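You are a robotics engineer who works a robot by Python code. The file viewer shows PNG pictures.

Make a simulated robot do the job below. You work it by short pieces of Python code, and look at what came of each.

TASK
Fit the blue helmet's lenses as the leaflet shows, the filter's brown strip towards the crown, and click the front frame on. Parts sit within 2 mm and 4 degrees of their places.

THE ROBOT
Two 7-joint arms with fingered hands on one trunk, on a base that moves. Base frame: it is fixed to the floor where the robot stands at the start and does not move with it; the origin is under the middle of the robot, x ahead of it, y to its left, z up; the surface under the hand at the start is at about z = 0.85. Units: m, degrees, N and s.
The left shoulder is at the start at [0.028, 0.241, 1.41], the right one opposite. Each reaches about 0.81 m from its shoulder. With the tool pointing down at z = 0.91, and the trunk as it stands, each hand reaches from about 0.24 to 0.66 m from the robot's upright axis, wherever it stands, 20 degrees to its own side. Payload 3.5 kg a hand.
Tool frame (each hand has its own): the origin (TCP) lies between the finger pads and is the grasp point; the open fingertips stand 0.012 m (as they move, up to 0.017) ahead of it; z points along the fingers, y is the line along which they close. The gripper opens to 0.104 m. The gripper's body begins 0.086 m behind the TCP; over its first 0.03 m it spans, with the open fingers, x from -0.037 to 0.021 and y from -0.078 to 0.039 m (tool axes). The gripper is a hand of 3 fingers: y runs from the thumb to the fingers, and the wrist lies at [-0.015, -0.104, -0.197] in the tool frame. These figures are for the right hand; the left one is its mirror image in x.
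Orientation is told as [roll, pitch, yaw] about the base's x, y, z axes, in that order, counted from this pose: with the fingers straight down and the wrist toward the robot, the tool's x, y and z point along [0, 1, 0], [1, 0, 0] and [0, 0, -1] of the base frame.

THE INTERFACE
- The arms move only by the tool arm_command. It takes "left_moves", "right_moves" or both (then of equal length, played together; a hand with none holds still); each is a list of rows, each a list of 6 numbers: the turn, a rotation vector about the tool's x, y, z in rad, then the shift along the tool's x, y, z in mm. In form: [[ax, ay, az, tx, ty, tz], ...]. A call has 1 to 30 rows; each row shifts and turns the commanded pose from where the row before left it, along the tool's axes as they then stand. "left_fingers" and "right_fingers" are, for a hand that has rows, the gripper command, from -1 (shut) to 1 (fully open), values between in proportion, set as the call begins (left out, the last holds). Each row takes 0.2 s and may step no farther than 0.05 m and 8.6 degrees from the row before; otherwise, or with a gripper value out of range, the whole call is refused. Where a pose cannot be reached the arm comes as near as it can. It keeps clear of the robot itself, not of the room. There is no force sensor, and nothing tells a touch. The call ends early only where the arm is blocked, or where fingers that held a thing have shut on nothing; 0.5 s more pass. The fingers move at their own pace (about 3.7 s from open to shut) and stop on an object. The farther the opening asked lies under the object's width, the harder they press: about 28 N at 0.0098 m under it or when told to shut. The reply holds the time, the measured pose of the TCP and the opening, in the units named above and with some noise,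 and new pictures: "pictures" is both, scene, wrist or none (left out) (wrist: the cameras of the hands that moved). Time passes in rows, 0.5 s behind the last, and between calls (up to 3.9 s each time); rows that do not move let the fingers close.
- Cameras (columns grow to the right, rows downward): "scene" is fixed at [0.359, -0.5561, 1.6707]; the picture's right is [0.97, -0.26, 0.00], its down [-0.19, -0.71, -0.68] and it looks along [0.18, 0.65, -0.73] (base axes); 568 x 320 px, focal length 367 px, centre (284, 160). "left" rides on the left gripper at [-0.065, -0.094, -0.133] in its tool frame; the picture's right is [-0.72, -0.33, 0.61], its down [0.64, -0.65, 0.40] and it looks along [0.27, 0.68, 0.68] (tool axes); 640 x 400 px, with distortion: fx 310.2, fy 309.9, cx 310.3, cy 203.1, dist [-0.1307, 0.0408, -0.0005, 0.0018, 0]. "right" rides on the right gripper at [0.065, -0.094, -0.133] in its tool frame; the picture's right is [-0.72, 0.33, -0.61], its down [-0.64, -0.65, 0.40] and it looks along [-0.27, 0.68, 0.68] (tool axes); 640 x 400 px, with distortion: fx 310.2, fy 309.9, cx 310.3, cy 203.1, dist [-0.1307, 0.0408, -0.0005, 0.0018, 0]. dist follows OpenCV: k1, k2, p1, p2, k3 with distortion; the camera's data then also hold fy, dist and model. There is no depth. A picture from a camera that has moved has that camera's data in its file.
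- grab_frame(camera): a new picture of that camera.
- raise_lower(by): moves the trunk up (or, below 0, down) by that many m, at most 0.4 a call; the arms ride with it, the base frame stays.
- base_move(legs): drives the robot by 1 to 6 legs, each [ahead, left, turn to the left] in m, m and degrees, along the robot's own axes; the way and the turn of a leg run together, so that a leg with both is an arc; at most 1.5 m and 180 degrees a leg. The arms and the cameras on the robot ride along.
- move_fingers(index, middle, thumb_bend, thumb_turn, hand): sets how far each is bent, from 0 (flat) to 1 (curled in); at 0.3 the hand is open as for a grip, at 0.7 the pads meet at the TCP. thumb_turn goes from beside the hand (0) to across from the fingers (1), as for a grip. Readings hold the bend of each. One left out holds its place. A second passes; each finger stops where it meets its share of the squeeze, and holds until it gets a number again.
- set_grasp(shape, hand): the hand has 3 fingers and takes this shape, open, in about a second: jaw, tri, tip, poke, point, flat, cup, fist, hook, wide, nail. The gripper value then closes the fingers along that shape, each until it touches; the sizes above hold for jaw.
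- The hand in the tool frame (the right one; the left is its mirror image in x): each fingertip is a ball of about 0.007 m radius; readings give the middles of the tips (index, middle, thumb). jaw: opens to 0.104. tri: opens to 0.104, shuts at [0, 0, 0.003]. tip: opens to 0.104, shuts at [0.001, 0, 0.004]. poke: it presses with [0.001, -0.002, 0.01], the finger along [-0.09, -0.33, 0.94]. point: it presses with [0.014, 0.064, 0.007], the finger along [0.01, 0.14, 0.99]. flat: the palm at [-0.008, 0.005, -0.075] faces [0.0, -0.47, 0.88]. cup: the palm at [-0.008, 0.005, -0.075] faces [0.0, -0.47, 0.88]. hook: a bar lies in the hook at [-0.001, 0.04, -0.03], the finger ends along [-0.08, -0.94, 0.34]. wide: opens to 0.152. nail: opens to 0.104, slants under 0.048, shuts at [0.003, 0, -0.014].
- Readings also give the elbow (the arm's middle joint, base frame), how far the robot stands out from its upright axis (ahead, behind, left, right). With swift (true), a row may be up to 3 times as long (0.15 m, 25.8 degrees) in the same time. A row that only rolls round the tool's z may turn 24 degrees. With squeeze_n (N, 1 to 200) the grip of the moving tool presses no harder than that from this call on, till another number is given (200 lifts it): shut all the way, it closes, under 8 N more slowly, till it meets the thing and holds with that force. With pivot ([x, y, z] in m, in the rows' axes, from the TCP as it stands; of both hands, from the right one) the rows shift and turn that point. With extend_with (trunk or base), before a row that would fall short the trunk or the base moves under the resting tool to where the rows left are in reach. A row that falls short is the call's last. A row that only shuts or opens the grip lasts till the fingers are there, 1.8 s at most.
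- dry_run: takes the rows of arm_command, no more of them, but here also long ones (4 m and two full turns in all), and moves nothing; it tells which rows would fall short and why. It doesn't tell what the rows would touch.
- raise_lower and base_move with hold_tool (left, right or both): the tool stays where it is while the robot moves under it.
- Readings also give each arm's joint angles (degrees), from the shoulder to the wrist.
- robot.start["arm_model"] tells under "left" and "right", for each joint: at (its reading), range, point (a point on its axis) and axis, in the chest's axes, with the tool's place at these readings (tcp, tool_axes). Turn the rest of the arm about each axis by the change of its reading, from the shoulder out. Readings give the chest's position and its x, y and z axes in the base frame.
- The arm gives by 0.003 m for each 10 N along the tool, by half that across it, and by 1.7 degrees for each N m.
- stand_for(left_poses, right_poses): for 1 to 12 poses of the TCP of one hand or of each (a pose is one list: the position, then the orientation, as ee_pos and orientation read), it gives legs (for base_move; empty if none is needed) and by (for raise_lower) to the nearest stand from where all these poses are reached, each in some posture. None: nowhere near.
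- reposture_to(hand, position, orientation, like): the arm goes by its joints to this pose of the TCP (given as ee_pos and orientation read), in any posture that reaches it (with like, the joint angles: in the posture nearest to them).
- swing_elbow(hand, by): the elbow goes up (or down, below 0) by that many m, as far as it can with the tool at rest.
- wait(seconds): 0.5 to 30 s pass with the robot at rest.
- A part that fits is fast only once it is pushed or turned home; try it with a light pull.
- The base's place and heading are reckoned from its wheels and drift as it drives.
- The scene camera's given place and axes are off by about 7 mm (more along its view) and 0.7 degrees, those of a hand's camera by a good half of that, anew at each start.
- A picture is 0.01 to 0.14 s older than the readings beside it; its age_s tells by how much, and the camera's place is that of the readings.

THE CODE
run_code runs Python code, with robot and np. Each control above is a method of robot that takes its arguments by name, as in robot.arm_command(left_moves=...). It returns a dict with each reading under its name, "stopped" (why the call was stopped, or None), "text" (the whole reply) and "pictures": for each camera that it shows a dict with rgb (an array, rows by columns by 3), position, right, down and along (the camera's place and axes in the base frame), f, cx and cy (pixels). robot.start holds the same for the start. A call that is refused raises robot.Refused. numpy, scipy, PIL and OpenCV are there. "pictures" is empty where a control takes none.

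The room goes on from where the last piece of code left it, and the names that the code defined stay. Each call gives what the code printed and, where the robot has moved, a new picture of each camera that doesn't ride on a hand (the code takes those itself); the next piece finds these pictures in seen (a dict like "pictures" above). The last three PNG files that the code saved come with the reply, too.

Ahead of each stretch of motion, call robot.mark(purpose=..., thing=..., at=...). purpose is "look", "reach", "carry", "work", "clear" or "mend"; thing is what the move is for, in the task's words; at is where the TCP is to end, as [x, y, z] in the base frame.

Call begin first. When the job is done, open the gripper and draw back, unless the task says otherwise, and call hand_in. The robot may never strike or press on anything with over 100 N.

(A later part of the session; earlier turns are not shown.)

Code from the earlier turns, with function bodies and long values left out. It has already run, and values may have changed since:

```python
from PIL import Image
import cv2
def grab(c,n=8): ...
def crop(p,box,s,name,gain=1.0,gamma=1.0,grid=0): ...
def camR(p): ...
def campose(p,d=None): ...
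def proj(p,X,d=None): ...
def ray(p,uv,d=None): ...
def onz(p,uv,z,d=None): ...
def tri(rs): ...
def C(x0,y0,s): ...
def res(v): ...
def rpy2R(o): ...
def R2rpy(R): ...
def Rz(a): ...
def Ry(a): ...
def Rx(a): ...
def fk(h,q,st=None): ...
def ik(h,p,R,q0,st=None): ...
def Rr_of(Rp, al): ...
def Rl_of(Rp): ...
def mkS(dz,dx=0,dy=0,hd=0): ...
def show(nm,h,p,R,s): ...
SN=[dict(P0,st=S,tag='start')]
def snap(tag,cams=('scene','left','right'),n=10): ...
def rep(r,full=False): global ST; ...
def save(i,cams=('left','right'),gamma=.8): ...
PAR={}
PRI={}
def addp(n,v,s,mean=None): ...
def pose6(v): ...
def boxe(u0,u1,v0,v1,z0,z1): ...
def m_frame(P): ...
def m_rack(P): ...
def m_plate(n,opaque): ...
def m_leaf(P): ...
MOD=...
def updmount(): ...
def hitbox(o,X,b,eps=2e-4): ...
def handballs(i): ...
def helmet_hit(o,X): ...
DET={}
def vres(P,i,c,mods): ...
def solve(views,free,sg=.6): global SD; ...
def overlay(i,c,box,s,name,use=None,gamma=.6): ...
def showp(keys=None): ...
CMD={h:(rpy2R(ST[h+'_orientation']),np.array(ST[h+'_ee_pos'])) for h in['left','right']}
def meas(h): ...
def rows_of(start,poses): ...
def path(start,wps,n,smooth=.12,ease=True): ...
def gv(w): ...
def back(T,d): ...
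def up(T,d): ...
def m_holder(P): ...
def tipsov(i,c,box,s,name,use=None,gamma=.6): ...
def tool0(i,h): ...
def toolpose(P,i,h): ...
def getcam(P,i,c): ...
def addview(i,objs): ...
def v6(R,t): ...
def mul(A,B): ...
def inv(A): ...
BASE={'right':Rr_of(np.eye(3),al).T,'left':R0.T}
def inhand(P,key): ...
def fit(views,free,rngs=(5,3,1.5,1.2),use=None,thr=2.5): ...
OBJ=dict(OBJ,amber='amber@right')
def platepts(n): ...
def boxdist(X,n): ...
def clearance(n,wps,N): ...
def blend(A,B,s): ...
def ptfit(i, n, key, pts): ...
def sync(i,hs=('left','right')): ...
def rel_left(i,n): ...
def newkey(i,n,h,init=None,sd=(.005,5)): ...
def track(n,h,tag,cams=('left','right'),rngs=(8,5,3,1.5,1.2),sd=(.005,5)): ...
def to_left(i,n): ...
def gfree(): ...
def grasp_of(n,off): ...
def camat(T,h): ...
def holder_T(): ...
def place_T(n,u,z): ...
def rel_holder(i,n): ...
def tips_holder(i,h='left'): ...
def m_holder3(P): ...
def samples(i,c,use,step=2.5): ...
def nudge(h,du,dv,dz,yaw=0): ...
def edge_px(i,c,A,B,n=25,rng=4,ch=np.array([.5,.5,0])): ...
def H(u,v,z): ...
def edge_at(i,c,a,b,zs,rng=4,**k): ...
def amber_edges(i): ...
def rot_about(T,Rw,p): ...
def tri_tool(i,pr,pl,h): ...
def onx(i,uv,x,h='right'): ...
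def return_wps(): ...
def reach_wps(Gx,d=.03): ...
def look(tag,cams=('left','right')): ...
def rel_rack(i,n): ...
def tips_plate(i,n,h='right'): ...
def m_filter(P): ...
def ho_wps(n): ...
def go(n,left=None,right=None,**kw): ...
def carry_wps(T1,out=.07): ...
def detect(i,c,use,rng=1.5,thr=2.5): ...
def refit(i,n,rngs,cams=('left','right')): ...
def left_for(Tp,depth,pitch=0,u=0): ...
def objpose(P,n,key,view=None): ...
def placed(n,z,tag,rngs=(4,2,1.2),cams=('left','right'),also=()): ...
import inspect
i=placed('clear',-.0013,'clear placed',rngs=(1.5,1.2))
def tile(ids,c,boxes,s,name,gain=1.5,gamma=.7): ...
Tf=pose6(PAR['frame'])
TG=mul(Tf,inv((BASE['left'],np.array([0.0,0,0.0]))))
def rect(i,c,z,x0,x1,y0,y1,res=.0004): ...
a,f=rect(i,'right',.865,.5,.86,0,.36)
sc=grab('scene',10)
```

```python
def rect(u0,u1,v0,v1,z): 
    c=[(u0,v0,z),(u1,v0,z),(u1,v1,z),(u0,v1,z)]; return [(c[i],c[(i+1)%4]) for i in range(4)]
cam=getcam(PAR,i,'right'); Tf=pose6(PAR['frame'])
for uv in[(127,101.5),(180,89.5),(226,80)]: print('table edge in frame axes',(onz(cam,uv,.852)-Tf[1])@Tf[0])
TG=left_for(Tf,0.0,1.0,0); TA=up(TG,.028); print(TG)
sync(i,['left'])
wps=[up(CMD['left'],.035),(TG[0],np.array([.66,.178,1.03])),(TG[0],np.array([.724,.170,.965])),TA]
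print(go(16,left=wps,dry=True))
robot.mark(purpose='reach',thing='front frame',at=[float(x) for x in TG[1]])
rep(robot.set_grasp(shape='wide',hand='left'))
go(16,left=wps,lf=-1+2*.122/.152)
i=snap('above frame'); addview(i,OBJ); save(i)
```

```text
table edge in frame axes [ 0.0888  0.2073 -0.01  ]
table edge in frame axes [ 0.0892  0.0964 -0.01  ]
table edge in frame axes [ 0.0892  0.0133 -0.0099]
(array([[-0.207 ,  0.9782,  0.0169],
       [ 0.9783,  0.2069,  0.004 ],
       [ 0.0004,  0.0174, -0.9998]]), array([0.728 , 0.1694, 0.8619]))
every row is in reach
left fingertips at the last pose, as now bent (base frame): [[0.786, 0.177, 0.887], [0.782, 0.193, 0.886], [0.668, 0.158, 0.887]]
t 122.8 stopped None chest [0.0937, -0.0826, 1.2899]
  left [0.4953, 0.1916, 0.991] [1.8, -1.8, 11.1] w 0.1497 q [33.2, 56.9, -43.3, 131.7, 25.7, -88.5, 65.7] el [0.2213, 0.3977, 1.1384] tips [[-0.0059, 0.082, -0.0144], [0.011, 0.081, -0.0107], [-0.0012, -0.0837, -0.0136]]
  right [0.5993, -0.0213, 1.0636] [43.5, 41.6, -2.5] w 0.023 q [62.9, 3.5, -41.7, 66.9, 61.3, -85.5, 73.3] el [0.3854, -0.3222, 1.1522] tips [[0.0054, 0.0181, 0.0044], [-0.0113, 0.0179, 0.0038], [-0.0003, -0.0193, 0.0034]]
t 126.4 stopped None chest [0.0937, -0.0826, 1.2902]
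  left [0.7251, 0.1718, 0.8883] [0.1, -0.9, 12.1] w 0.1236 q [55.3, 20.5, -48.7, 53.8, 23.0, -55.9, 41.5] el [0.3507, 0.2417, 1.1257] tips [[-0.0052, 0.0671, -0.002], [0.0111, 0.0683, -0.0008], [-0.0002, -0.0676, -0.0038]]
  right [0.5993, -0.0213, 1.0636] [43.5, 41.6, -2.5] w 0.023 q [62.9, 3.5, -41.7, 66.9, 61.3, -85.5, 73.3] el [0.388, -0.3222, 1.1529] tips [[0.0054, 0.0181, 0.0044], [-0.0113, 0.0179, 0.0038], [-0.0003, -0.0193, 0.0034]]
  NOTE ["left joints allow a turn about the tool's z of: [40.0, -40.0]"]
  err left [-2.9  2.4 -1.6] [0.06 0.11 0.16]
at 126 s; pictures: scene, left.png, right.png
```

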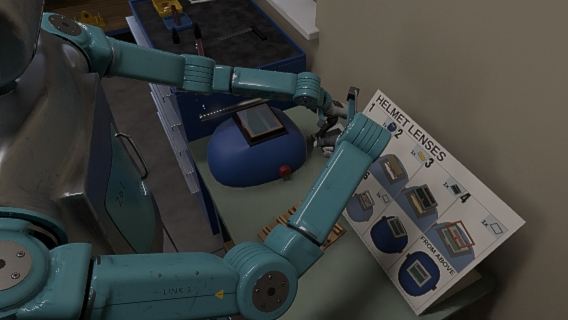

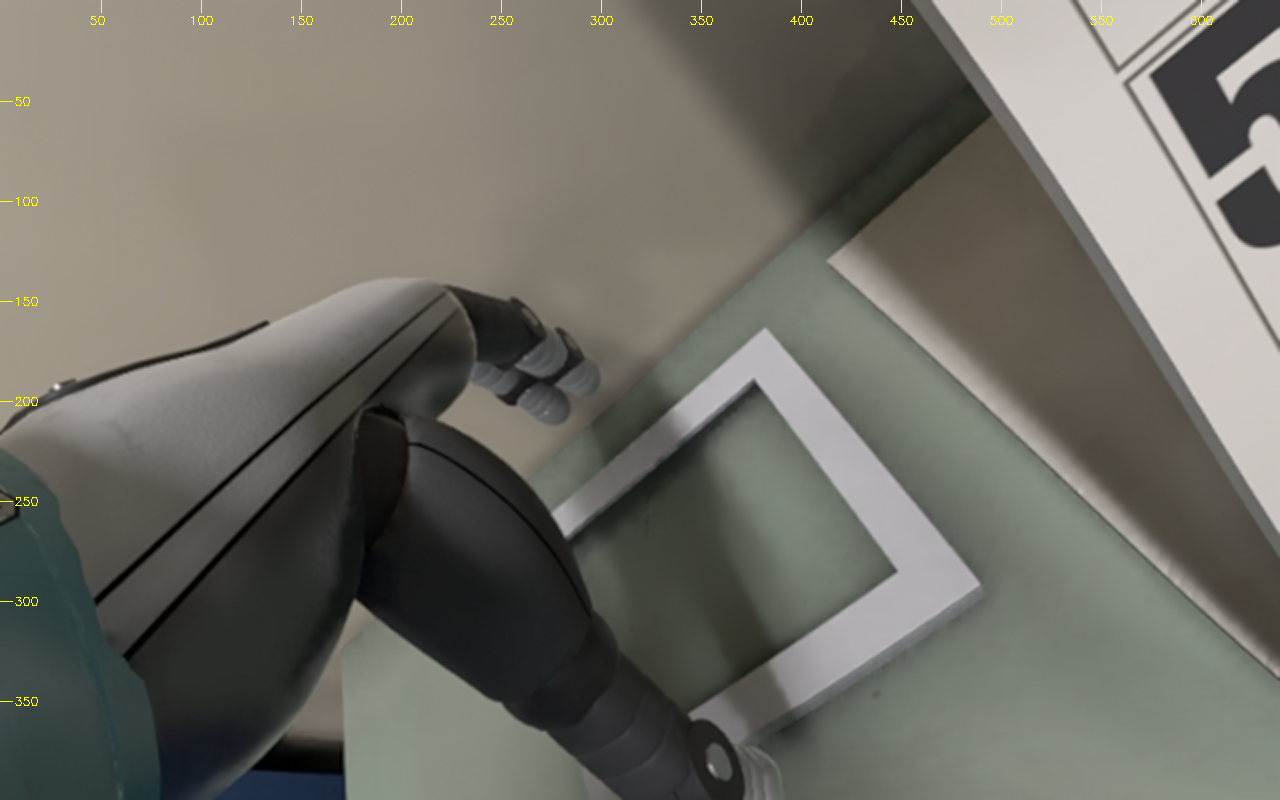

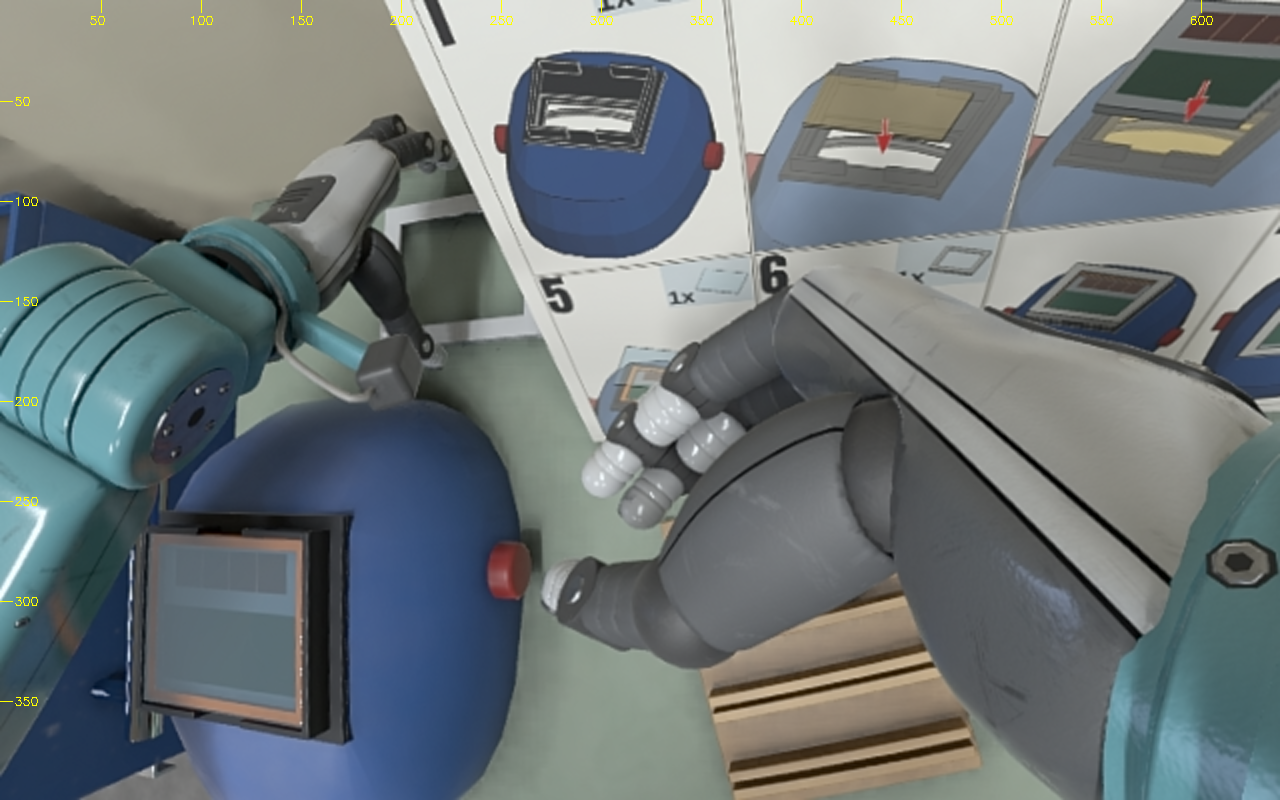

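```python
addp('skirt_d',[.0025,.003],[.001,.001])
def m_frame(P):
    a,b,ia,ib,h=P['frame_d']; tt,sw=P['skirt_d']
    E=rect(-a,a,-b,b,0)+rect(-ia,ia,-ib,ib,0)+rect(-a,a,-b,b,-h)+rect(-ia,ia,-ib,ib,-tt)
    B=[(-a,-ia,-b,b,-tt,0),(ia,a,-b,b,-tt,0),(-a,a,-b,-ib,-tt,0),(-a,a,ib,b,-tt,0),(-a,-a+sw,-b,b,-h,0),(a-sw,a,-b,b,-h,0),(-a,a,-b,-b+sw,-h,0),(-a,a,b-sw,b,-h,0)]
    return E,B
MOD['frame']=m_frame
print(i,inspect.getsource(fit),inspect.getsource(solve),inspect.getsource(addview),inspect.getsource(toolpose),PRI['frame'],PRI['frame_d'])
V=[(i,'left'),(i,'right')]
fit(V,[f'v{i}left',f'v{i}right'],(4,2,1.2))
tipsov(i,'left',(240,130,520,400),4,'l.png',['frame']); crop(SN[i]['left'],(270,150,510,400),5,'t.png',1.3,.6,20); crop(SN[58]['right'],(180,85,280,185),10,'r.png',1.,.6,10)
```

```text
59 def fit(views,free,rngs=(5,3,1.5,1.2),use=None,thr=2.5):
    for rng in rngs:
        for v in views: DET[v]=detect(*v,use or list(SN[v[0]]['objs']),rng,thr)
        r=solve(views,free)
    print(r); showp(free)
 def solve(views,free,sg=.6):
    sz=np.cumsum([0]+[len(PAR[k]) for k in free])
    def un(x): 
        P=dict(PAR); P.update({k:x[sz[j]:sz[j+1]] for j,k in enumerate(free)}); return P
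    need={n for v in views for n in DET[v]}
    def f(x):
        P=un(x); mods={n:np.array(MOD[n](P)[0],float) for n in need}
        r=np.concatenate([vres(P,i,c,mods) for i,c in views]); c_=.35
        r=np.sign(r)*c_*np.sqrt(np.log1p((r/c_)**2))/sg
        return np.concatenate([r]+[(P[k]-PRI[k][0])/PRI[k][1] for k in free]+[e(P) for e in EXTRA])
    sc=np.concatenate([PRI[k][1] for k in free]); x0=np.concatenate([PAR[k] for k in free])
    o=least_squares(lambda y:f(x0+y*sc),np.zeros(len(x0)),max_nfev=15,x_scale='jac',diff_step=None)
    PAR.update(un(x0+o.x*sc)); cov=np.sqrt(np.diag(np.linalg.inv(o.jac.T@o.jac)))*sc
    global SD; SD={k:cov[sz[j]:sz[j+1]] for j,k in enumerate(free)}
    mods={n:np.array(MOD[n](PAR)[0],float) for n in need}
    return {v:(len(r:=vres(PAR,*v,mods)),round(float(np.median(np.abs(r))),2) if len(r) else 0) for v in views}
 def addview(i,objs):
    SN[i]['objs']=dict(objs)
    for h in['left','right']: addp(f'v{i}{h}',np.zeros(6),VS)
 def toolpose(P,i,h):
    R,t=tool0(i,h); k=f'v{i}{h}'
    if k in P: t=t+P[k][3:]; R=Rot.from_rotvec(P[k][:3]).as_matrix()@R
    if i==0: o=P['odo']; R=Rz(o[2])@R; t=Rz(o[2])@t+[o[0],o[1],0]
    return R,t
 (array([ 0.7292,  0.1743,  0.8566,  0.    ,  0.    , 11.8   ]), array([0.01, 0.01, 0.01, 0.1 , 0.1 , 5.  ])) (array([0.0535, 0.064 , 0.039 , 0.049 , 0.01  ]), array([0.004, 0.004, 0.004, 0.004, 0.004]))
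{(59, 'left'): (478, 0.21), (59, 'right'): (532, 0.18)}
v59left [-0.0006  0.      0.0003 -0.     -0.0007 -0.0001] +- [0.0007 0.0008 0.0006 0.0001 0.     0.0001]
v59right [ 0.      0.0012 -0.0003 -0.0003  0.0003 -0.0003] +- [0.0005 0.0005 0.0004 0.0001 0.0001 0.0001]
at 126 s; pictures: l.png, t.png, r.png
```

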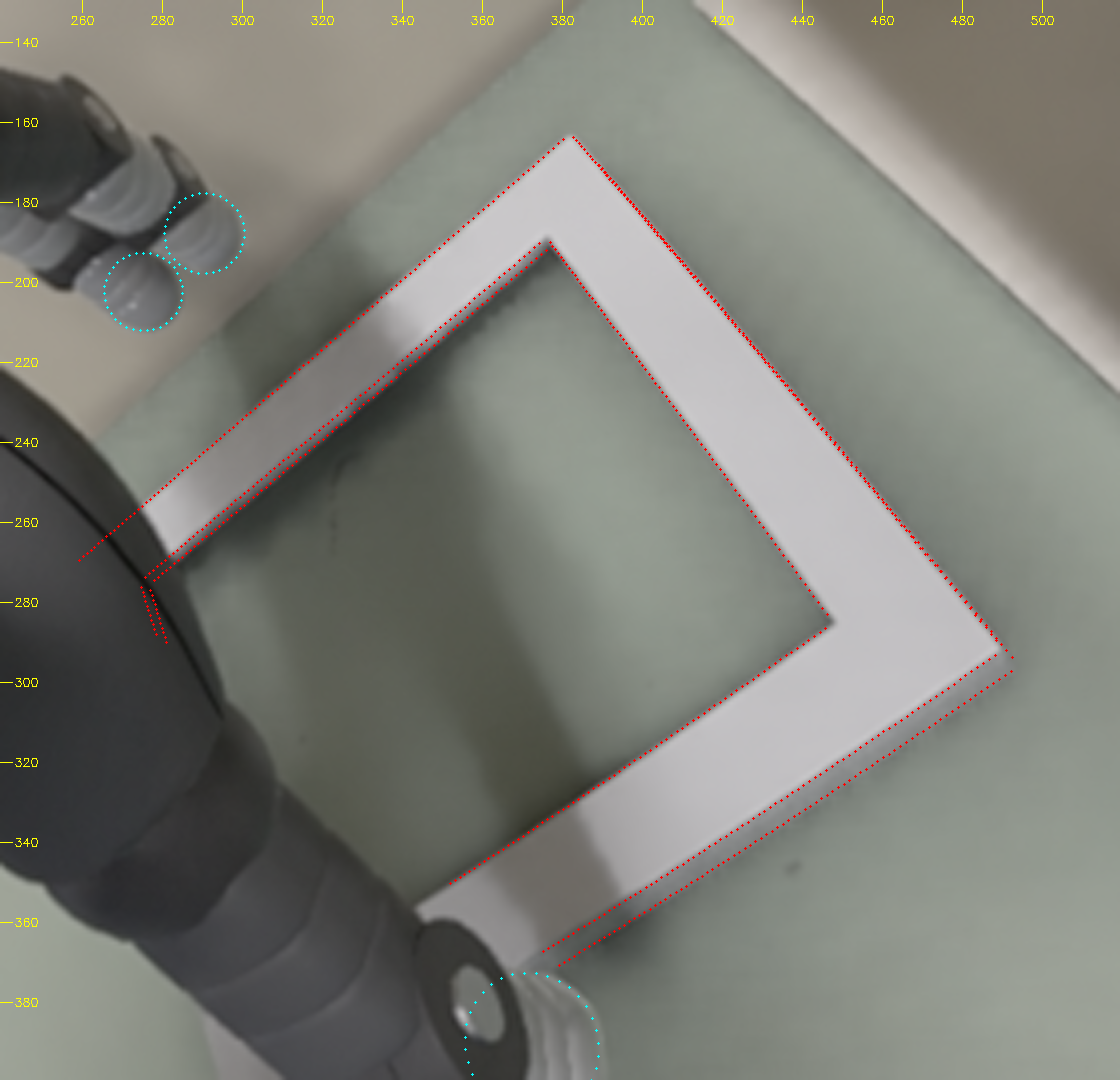

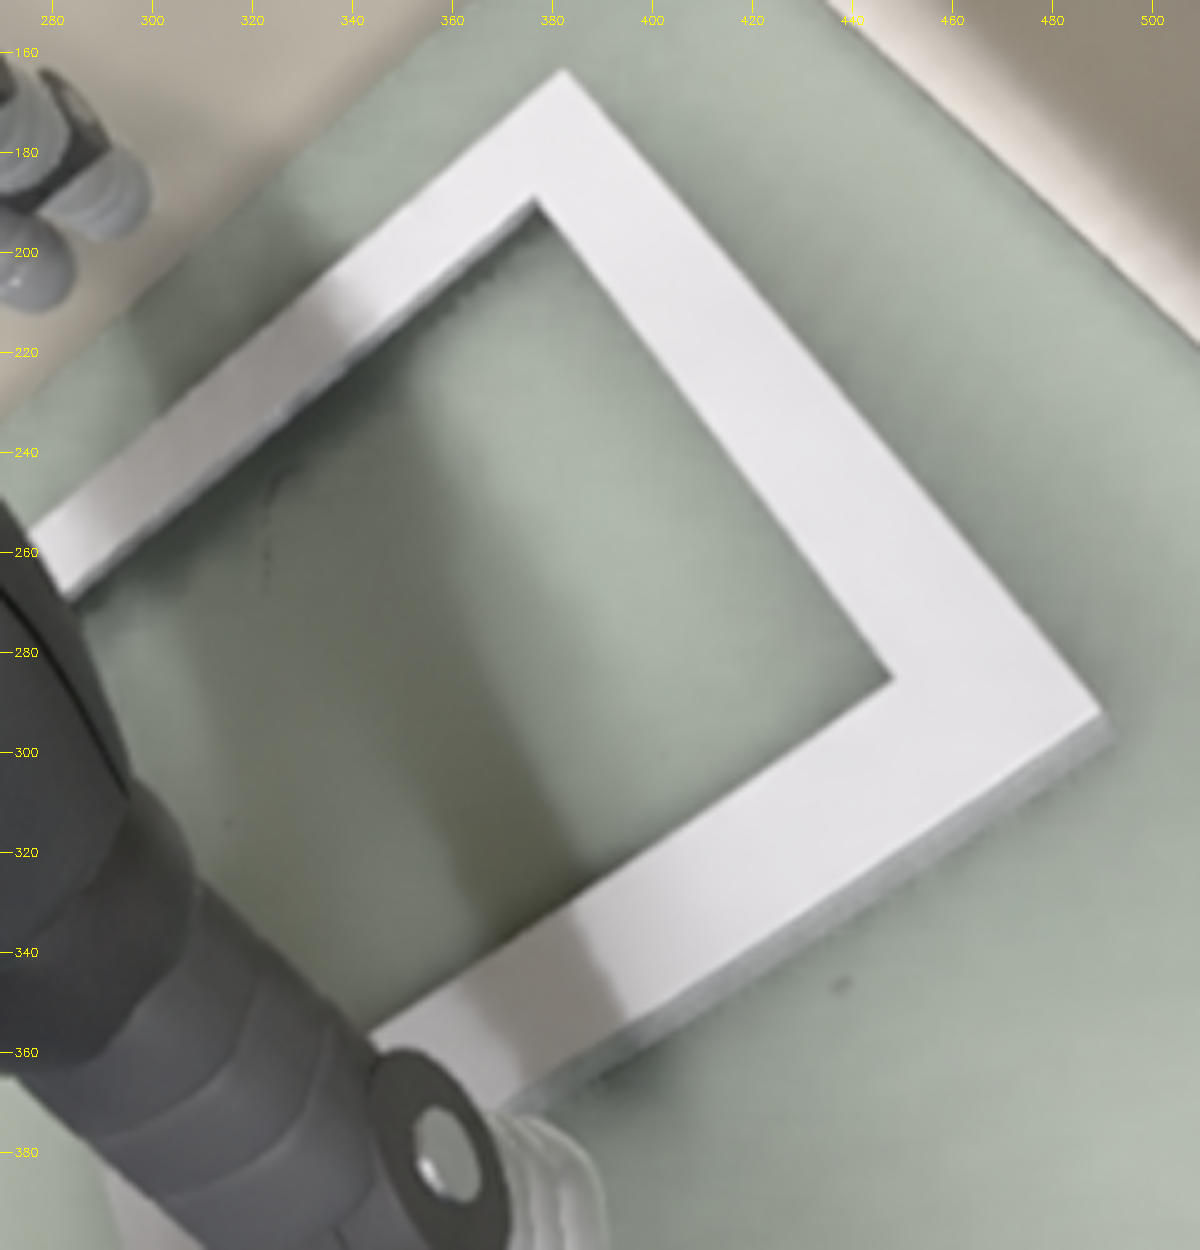

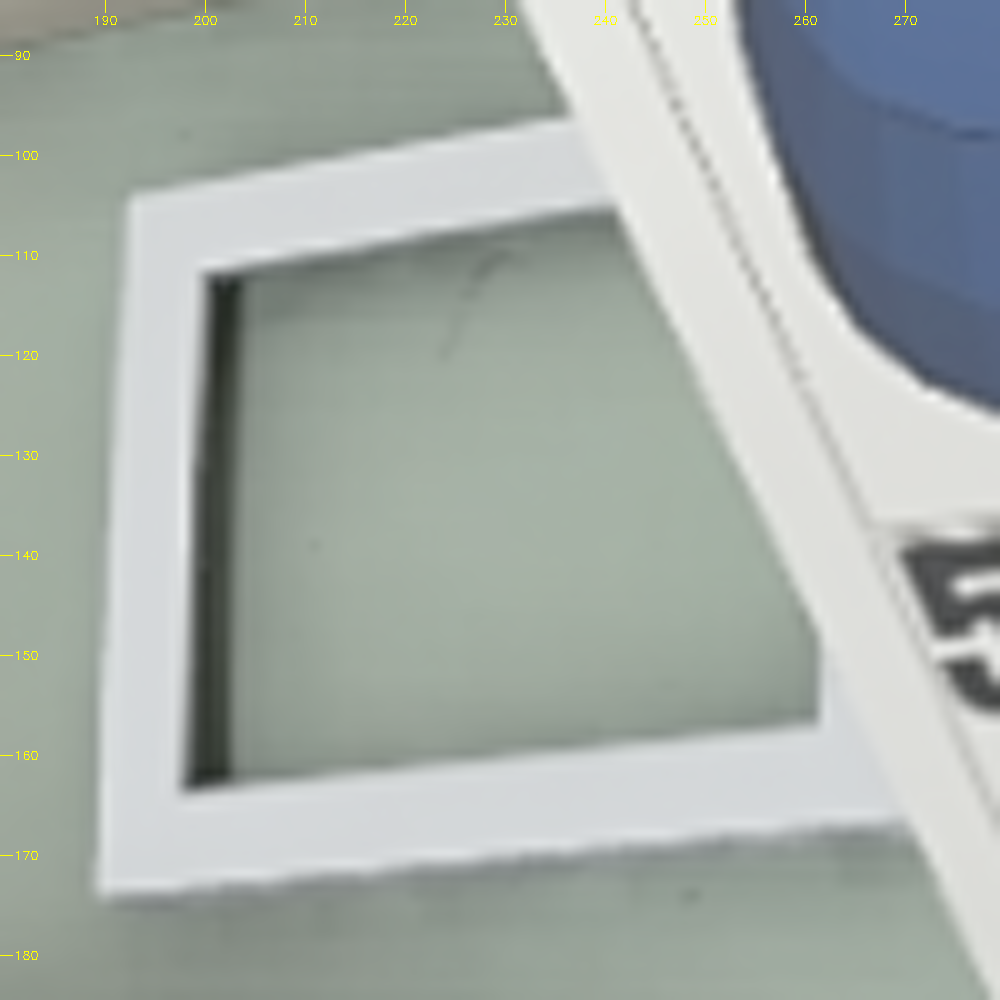

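```python
V=[(59,'left'),(58,'left'),(58,'right'),(54,'left'),(49,'right'),(46,'left'),(42,'left')]
for v in V: DET[v].pop('frame',None); DET[v].update(detect(*v,['frame'],1.2))
r=solve(V,['frame','frame_d','skirt_d']+[f'v{j}{c}' for j,c in V]); print(r); showp(['frame','frame_d','skirt_d','v59left'])
print(tips_plate(59,'frame','left'))
print(PAR['rack'],PAR['rack_d'] if 'rack_d' in PAR else '',PAR['leaf'],PAR['holder_d'])
```

```text
{(59, 'left'): (478, 0.14), (58, 'left'): (855, 0.15), (58, 'right'): (582, 0.15), (54, 'left'): (802, 0.17), (49, 'right'): (429, 0.14), (46, 'left'): (1452, 0.15), (42, 'left'): (1485, 0.18)}
frame [ 0.7277  0.1724  0.8618  0.0757 -0.0112 11.9181] +- [0.0002 0.0001 0.0002 0.0665 0.077  0.0508]
frame_d [0.054  0.0639 0.0399 0.05   0.011 ] +- [0.0001 0.0001 0.0001 0.0001 0.0002]
skirt_d [0.0018 0.003 ] +- [0.0001 0.001 ]
v59left [-0.0003  0.     -0.      0.0001 -0.0005  0.0003] +- [0.0008 0.0008 0.0007 0.0001 0.0001 0.0002]
[[65.4, -6.3, 30.3], [66.6, 10.0, 29.1], [-69.3, -1.6, 30.0]]
[ 0.5334 -0.0993  0.8577 -0.0369 -0.0567 25.7951] [0.0877 0.0697] [  0.7408  -0.1371   0.9851   0.0523 -59.897   11.8   ] [ 0.0495  0.0594  0.0457  0.0558  0.0153  0.0163  0.0571  0.067   0.005   0.0141  0.0035 -0.0331  0.0064  0.0478]
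at 126 s; pictures: none, as the robot has not moved
```

```python
sync(59,['left']); Tf=pose6(PAR['frame'])
TG=(CMD['left'][0],CMD['left'][1]+Tf[0]@np.array([.0014,-.0003,-.027]))
go(5,left=[TG])
i=look('at frame'); print(i,tips_plate(i,'frame','left'))
tipsov(i,'left',(240,130,520,400),4,'l.png',['frame'])
```

```text
t 127.9 stopped None chest [0.0937, -0.0826, 1.2902]
  left [0.7295, 0.169, 0.8631] [0.1, -0.9, 12.1] w 0.1236 q [55.1, 17.6, -49.0, 46.7, 21.9, -50.5, 40.9] el [0.3547, 0.2278, 1.1184] tips [[-0.0052, 0.0671, -0.002], [0.0111, 0.0683, -0.0008], [-0.0002, -0.0676, -0.0038]]
  right [0.5993, -0.0213, 1.0637] [43.5, 41.6, -2.5] w 0.023 q [62.9, 3.5, -41.7, 66.9, 61.3, -85.5, 73.3] el [0.388, -0.3222, 1.1529] tips [[0.0054, 0.0181, 0.0044], [-0.0113, 0.0179, 0.0038], [-0.0003, -0.0193, 0.0034]]
  NOTE ["left joints allow a turn about the tool's z of: [30.0, -30.0]"]
  err left [ 1.7 -1.8  1.1] [0.02 0.01 0.08]
{(60, 'left'): (459, 0.18), (60, 'right'): (469, 0.17)}
v60left [-0.0002  0.     -0.0007 -0.0007  0.0001  0.0001] +- [0.0008 0.0008 0.0006 0.0001 0.     0.0001]
v60right [-0.      0.0005 -0.0003 -0.0003  0.0002 -0.0001] +- [0.0005 0.0005 0.0004 0.0001 0.0001 0.0001]
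60 [[67.1, -8.3, 4.1], [68.3, 8.0, 2.9], [-67.6, -3.5, 3.6]]
at 128 s; pictures: scene, l.png
```

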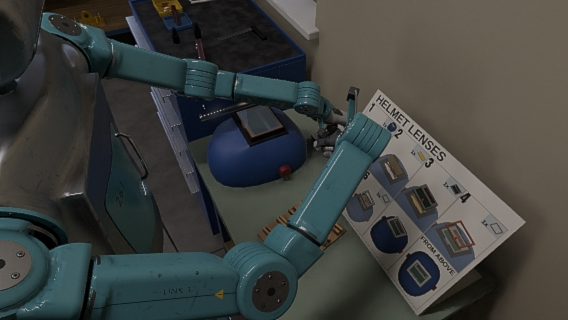

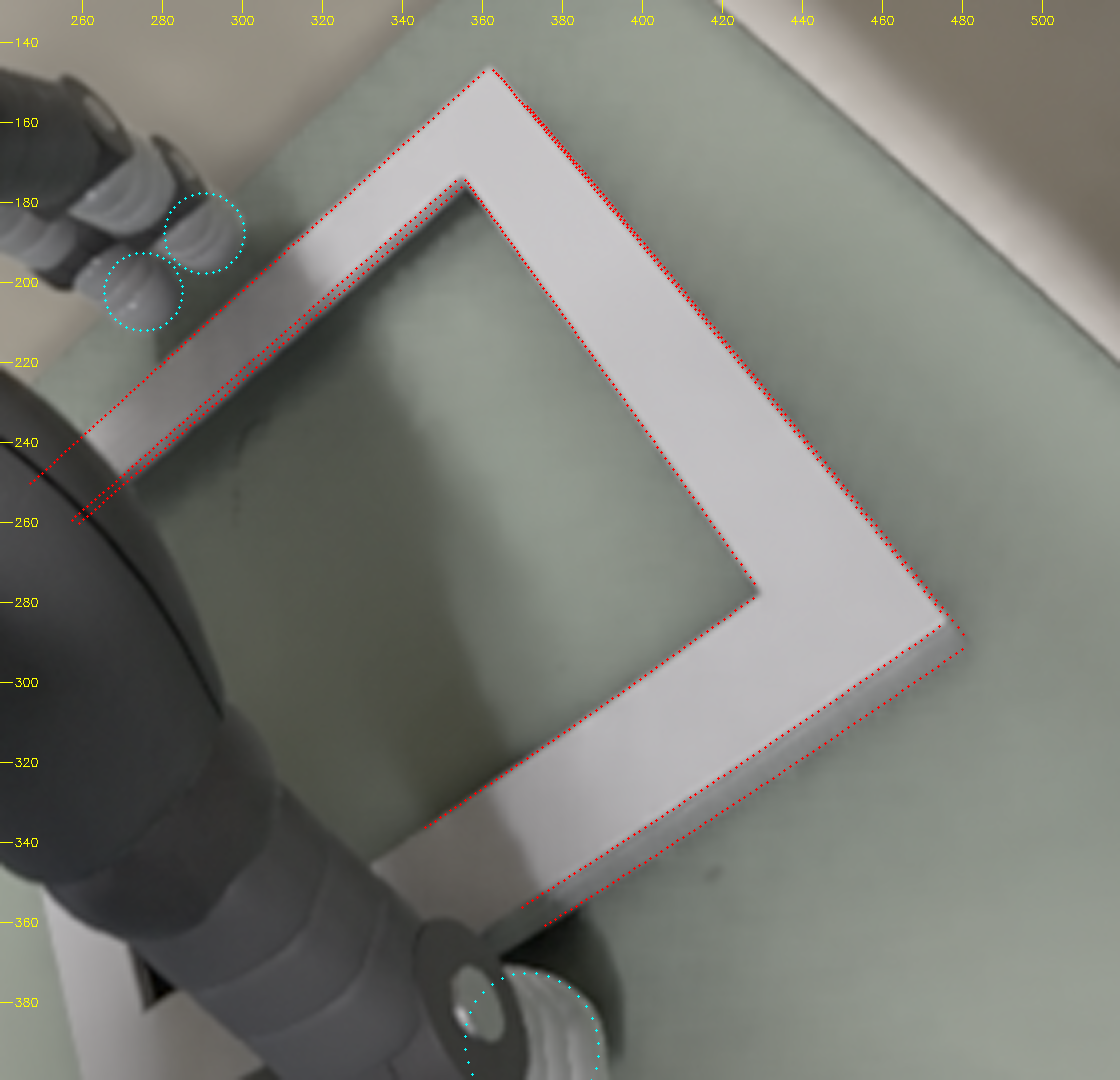

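```python
T=(CMD['left'][0],CMD['left'][1]+Tf[0]@np.array([0,.0008,-.0011]))
go(5,left=[T],lf=-1,squeeze_n=14)
i=snap('frame gripped'); addview(i,OBJ)
addp(f'frame{i}',PAR['frame'],[.003,.003,.001,1,1,3]); OBJ['frame']=f'frame{i}'; SN[i]['objs']=dict(OBJ)
fit([(i,'left'),(i,'right')],[OBJ['frame'],f'v{i}left',f'v{i}right'],(4,2,1.2))
print(i,tips_plate(i,'frame','left'),rel_left(i,'frame'))
tipsov(i,'left',(240,130,520,400),4,'l.png',['frame'])
```

```text
t 130.5 stopped None chest [0.0949, -0.0829, 1.2894]
  left [0.7283, 0.1689, 0.8626] [0.0, -1.0, 12.1] w 0.1026 q [55.1, 17.6, -48.9, 46.7, 22.1, -50.3, 40.7] el [0.3547, 0.2278, 1.1184] tips [[-0.0067, 0.0579, 0.003], [0.0117, 0.0591, 0.0042], [0.0004, -0.06, 0.0015]]
  right [0.5989, -0.0216, 1.0638] [43.6, 41.7, -2.4] w 0.023 q [62.9, 3.5, -41.7, 66.9, 61.3, -85.4, 73.3] el [0.388, -0.3222, 1.1529] tips [[0.0054, 0.0181, 0.0044], [-0.0113, 0.0179, 0.0038], [-0.0003, -0.0193, 0.0034]]
  NOTE ["left joints allow a turn about the tool's z of: [30.0, -30.0]"]
  err left [ 0.6 -2.7  1.7] [-0.05 -0.11  0.08]
{(61, 'left'): (415, 0.19), (61, 'right'): (467, 0.17)}
frame61 [ 0.7271  0.1726  0.8614  0.8863  0.0783 12.233 ] +- [0.0002 0.0003 0.0004 0.1675 0.1653 0.0673]
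v61left [-0.0001  0.     -0.     -0.      0.0001  0.0001] +- [0.0008 0.0008 0.0008 0.0002 0.0003 0.0003]
v61right [-0.0001  0.0003 -0.0004 -0.0007  0.0002 -0.    ] +- [0.0005 0.0006 0.0004 0.0001 0.0001 0.0002]
61 [[58.7, -11.0, 0.2], [60.0, 7.4, -1.3], [-59.2, -3.5, -0.8]] [-0.0008  0.0041 -0.0018  0.9825  1.1436  0.2119]
at 130 s; pictures: scene, l.png
```

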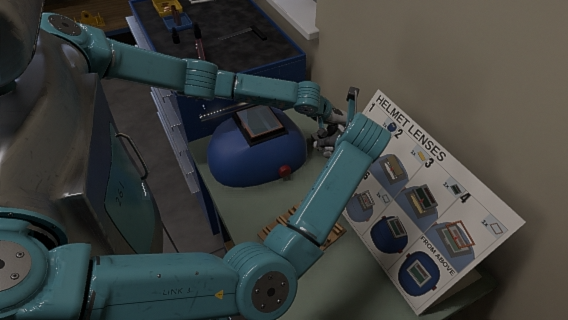

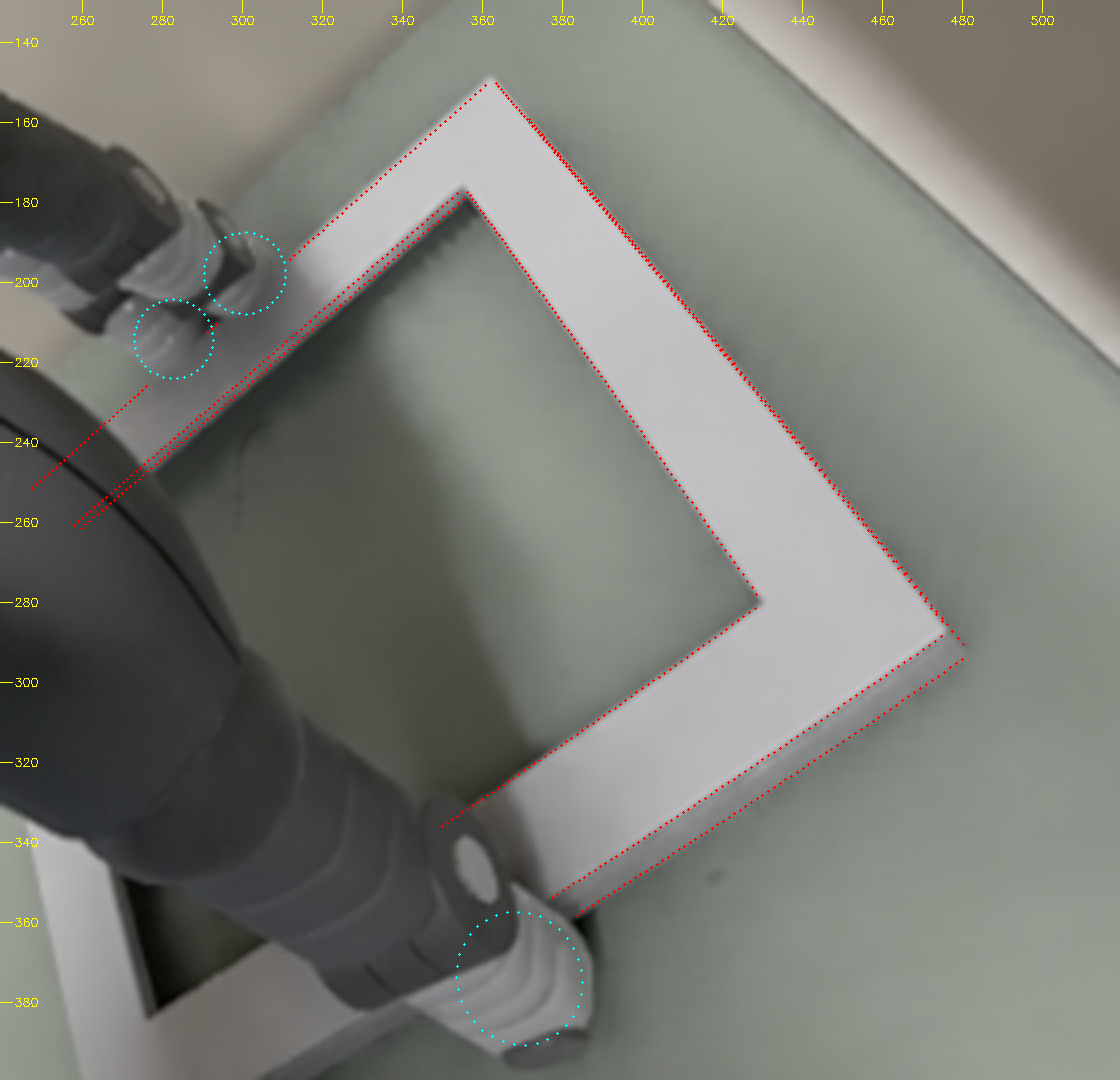

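```python
to_left(i,'frame'); sync(i,['left'])
robot.mark(purpose='carry',thing='front frame',at=[float(x) for x in place_T('frame',0,.002)[1]])
go(4,left=[up(CMD['left'],.03)])
i=track('frame','left','frame lifted',rngs=(6,3,1.5,1.2))
print(i,tips_plate(i,'frame','left'))
tipsov(i,'left',(240,130,520,400),4,'l.png',['frame']); tipsov(i,'right',(120,40,320,220),4,'r.png',['frame'])
```

```text
t 131.7 stopped None chest [0.0954, -0.0826, 1.2895]
  left [0.7291, 0.1707, 0.8916] [0.2, -1.0, 12.1] w 0.105 q [56.5, 20.6, -50.5, 52.8, 24.3, -55.2, 42.0] el [0.3547, 0.2438, 1.1266] tips [[-0.0056, 0.0595, 0.003], [0.0117, 0.0591, 0.0042], [0.0011, -0.0592, 0.0021]]
  right [0.5993, -0.0214, 1.0637] [43.5, 41.8, -2.4] w 0.023 q [62.9, 3.5, -41.7, 66.9, 61.3, -85.4, 73.3] el [0.388, -0.3222, 1.1529] tips [[0.0054, 0.0181, 0.0044], [-0.0113, 0.0179, 0.0038], [-0.0003, -0.0193, 0.0034]]
  NOTE ["left joints allow a turn about the tool's z of: [40.0, -40.0]"]
  err left [ 0.4  2.  -1.6] [0.27 0.13 0.08]
{(62, 'left'): (0, 0), (62, 'right'): (426, 0.14)}
v62left [0. 0. 0. 0. 0. 0.] +- [0.0008 0.0008 0.0008 0.0004 0.0004 0.0004]
v62right [-0.0001  0.0002 -0.0002 -0.0003  0.0003  0.0001] +- [0.0005 0.0007 0.0005 0.0001 0.0001 0.0002]
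{(62, 'left'): (422, 0.16), (62, 'right'): (531, 0.18)}
frame@left62 [-0.0004  0.0045 -0.0019  2.2685  0.6704 -0.3409] +- [0.0001 0.     0.0002 0.1303 0.1586 0.0469]
rel left [-0.0004  0.0045 -0.0019  2.2685  0.6704 -0.3409]
62 [[60.0, -9.8, 0.0], [59.5, 7.5, -1.9], [-58.7, -3.8, -0.7]]
at 132 s; pictures: scene, l.png, r.png
```

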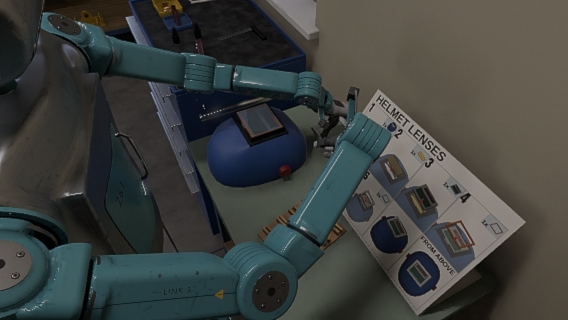

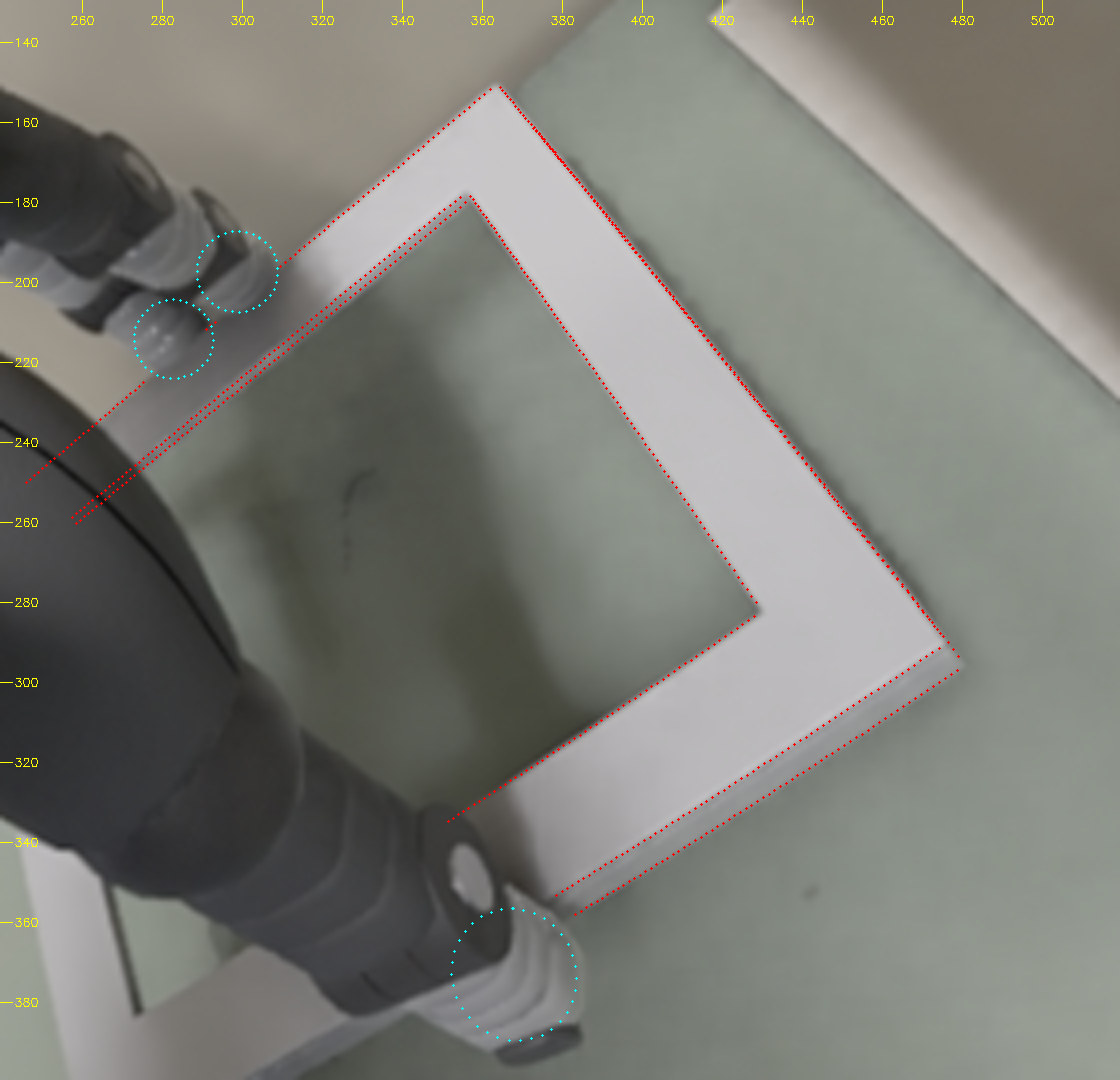

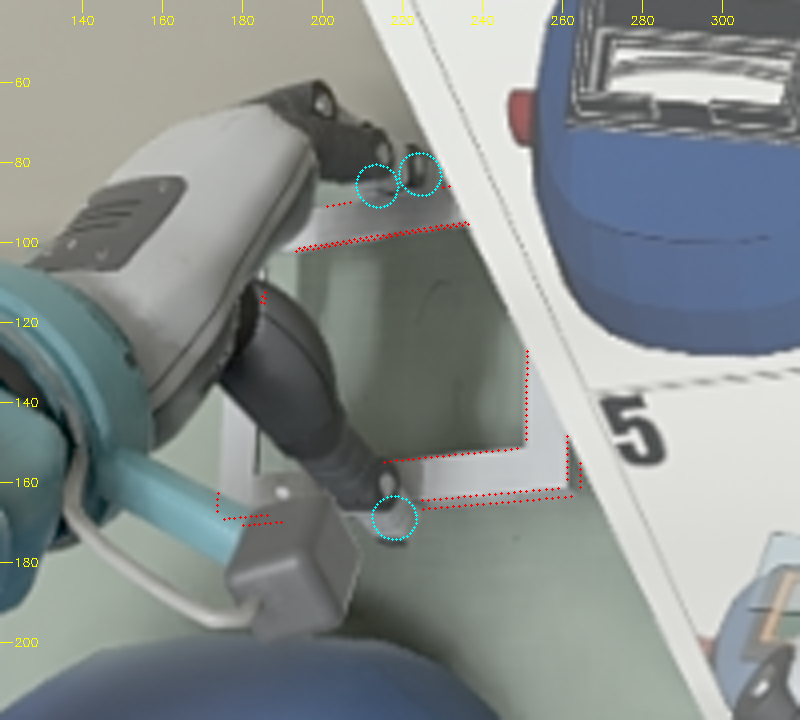

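```python
sync(i,['left']); T1=place_T('frame',0,.021); R0=CMD['left'][0]
wps=[(R0,np.array([.724,.173,.975])),(T1[0],np.array([.66,.18,1.036])),(T1[0],T1[1]+[.02,-.002,.018]),T1]
print(go(16,left=wps,dry=True))
go(16,left=wps)
i=track('frame','left','frame above',rngs=(5,3,1.5,1.2))
print(i,rel_holder(i,'frame'),tips_plate(i,'frame','left'))
tipsov(i,'right',(0,220,200,400),5,'r.png',['frame','holder']); tipsov(i,'left',(230,120,520,400),4,'l.png',['frame','holder'])
```

```text
every row is in reach
left fingertips at the last pose, as now bent (base frame): [[0.555, 0.195, 1.009], [0.551, 0.212, 1.008], [0.438, 0.178, 1.009]]
t 135.5 stopped None chest [0.0954, -0.0826, 1.2898]
  left [0.4961, 0.1898, 1.0106] [-2.4, -0.6, 12.1] w 0.1048 q [33.7, 58.5, -39.3, 132.6, 32.0, -87.7, 67.0] el [0.2179, 0.4046, 1.1524] tips [[-0.0068, 0.0579, 0.0036], [0.0117, 0.0591, 0.0042], [0.0005, -0.0591, 0.0009]]
  right [0.5994, -0.0214, 1.0635] [43.5, 41.8, -2.4] w 0.023 q [62.8, 3.5, -41.7, 66.9, 61.3, -85.4, 73.2] el [0.388, -0.3222, 1.1529] tips [[0.0054, 0.0181, 0.0044], [-0.0113, 0.0179, 0.0038], [-0.0003, -0.0193, 0.0034]]
  NOTE ["left joints allow a turn about the tool's z of: [240.0, -90.0]"]
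  err left [-0.4  1.2 -1.1] [ 0.07 -0.44 12.38]
{(63, 'left'): (205, 0.6), (63, 'right'): (279, 0.66)}
v63left [-0.0008 -0.0006  0.0003 -0.0001 -0.0005  0.0003] +- [0.0006 0.0007 0.0006 0.0001 0.0001 0.0002]
v63right [ 0.0002  0.0005 -0.0002 -0.0002 -0.0002  0.0002] +- [0.0007 0.0007 0.0007 0.0002 0.0002 0.0003]
{(63, 'left'): (609, 0.39), (63, 'right'): (586, 0.57)}
frame@left63 [-0.0003  0.0043 -0.0027  2.8538  0.3421 -0.2325] +- [0.0001 0.     0.0002 0.0871 0.1015 0.0477]
rel left [-0.0003  0.0043 -0.0027  2.8538  0.3421 -0.2325]
63 [-3.49  4.   18.86  0.82 -0.54  6.46] [[58.2, -10.9, -0.0], [59.3, 7.6, -1.5], [-58.8, -3.9, 1.6]]
at 135 s; pictures: scene, r.png, l.png
```

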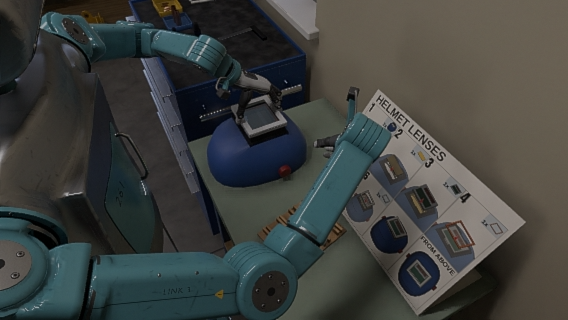

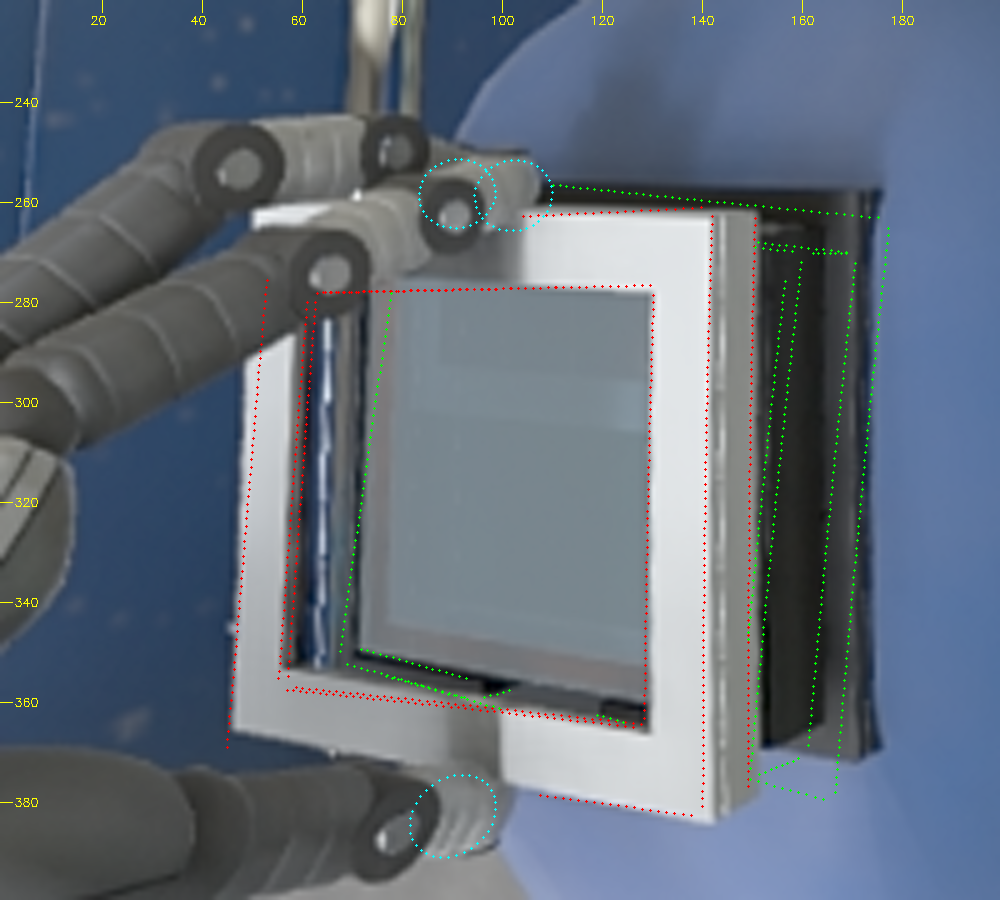

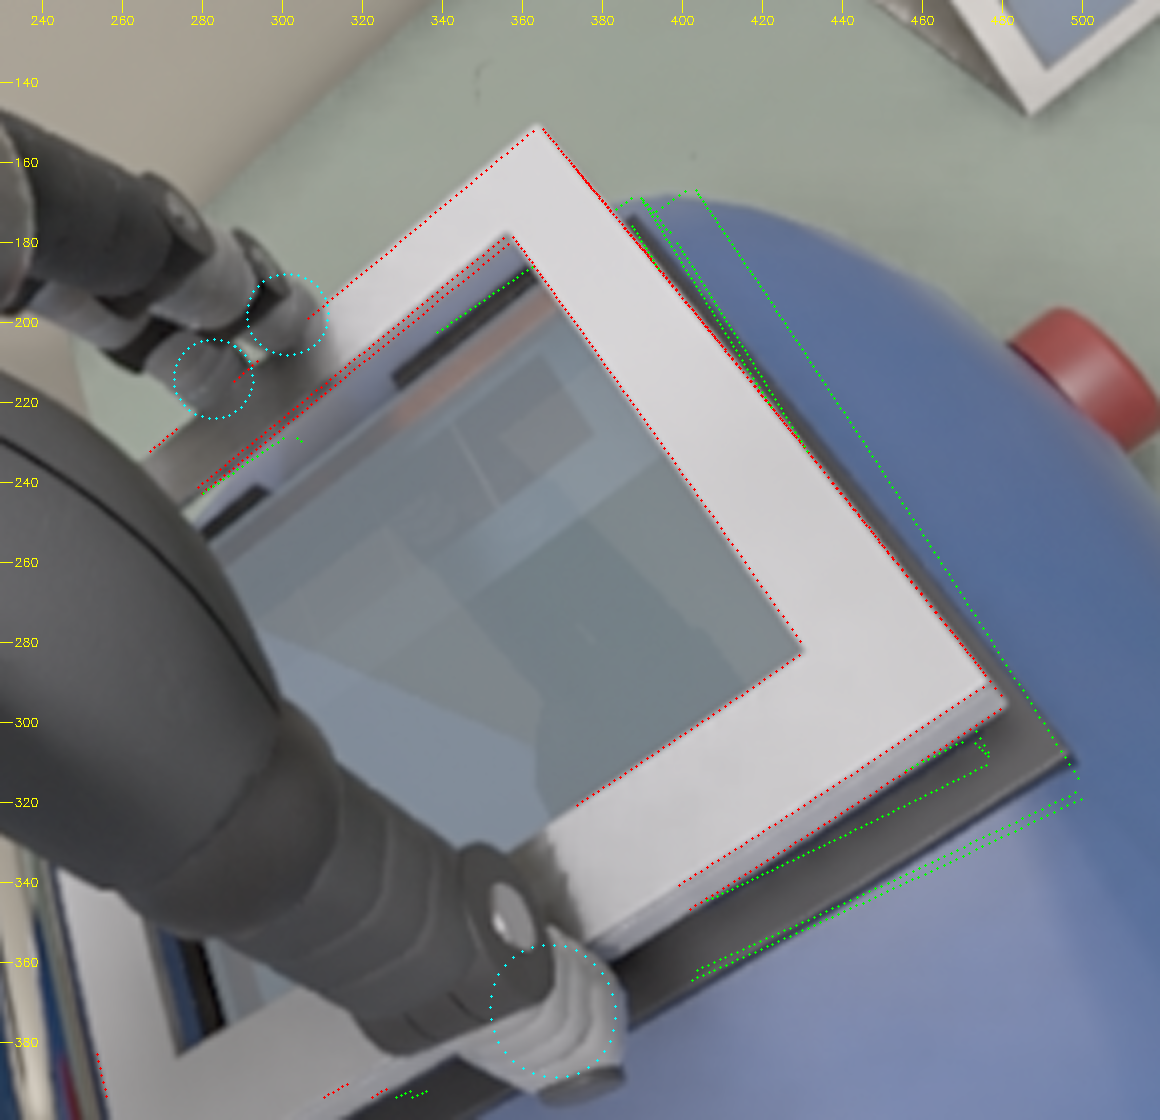

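```python
R0=np.array([[0,1,0],[1,0,0],[0,0,-1.]]).T
OBJ['frame']='frame@left62'
i=track('frame','left','frame above',rngs=(4,2.5,1.5,1.2))
print(i,rel_holder(i,'frame'),tips_plate(i,'frame','left'))
tipsov(i,'right',(0,220,200,400),5,'r.png',['frame','holder']); tipsov(i,'left',(230,120,520,400),4,'l.png',['frame','holder'])
```

```text
{(64, 'left'): (388, 0.09), (64, 'right'): (395, 0.2)}
v64left [-0.0003 -0.0008 -0.0001 -0.0003 -0.0004 -0.0004] +- [0.0005 0.0006 0.0004 0.     0.0001 0.0001]
v64right [ 0.0001  0.0001 -0.0001 -0.0003  0.0001 -0.0002] +- [0.0005 0.0007 0.0005 0.0001 0.0001 0.0002]
{(64, 'left'): (816, 0.17), (64, 'right'): (755, 0.21)}
frame@left64 [-0.0007  0.0043 -0.0018  2.1233  0.7319 -0.2216] +- [0.0001 0.     0.0001 0.0669 0.0829 0.0411]
rel left [-0.0007  0.0043 -0.0018  2.1233  0.7319 -0.2216]
64 [-0.95 -0.42 20.3   0.02  0.13  0.36] [[58.7, -10.9, -0.6], [59.8, 7.6, -1.9], [-58.3, -4.0, 0.3]]
at 135 s; pictures: r.png, l.png
```

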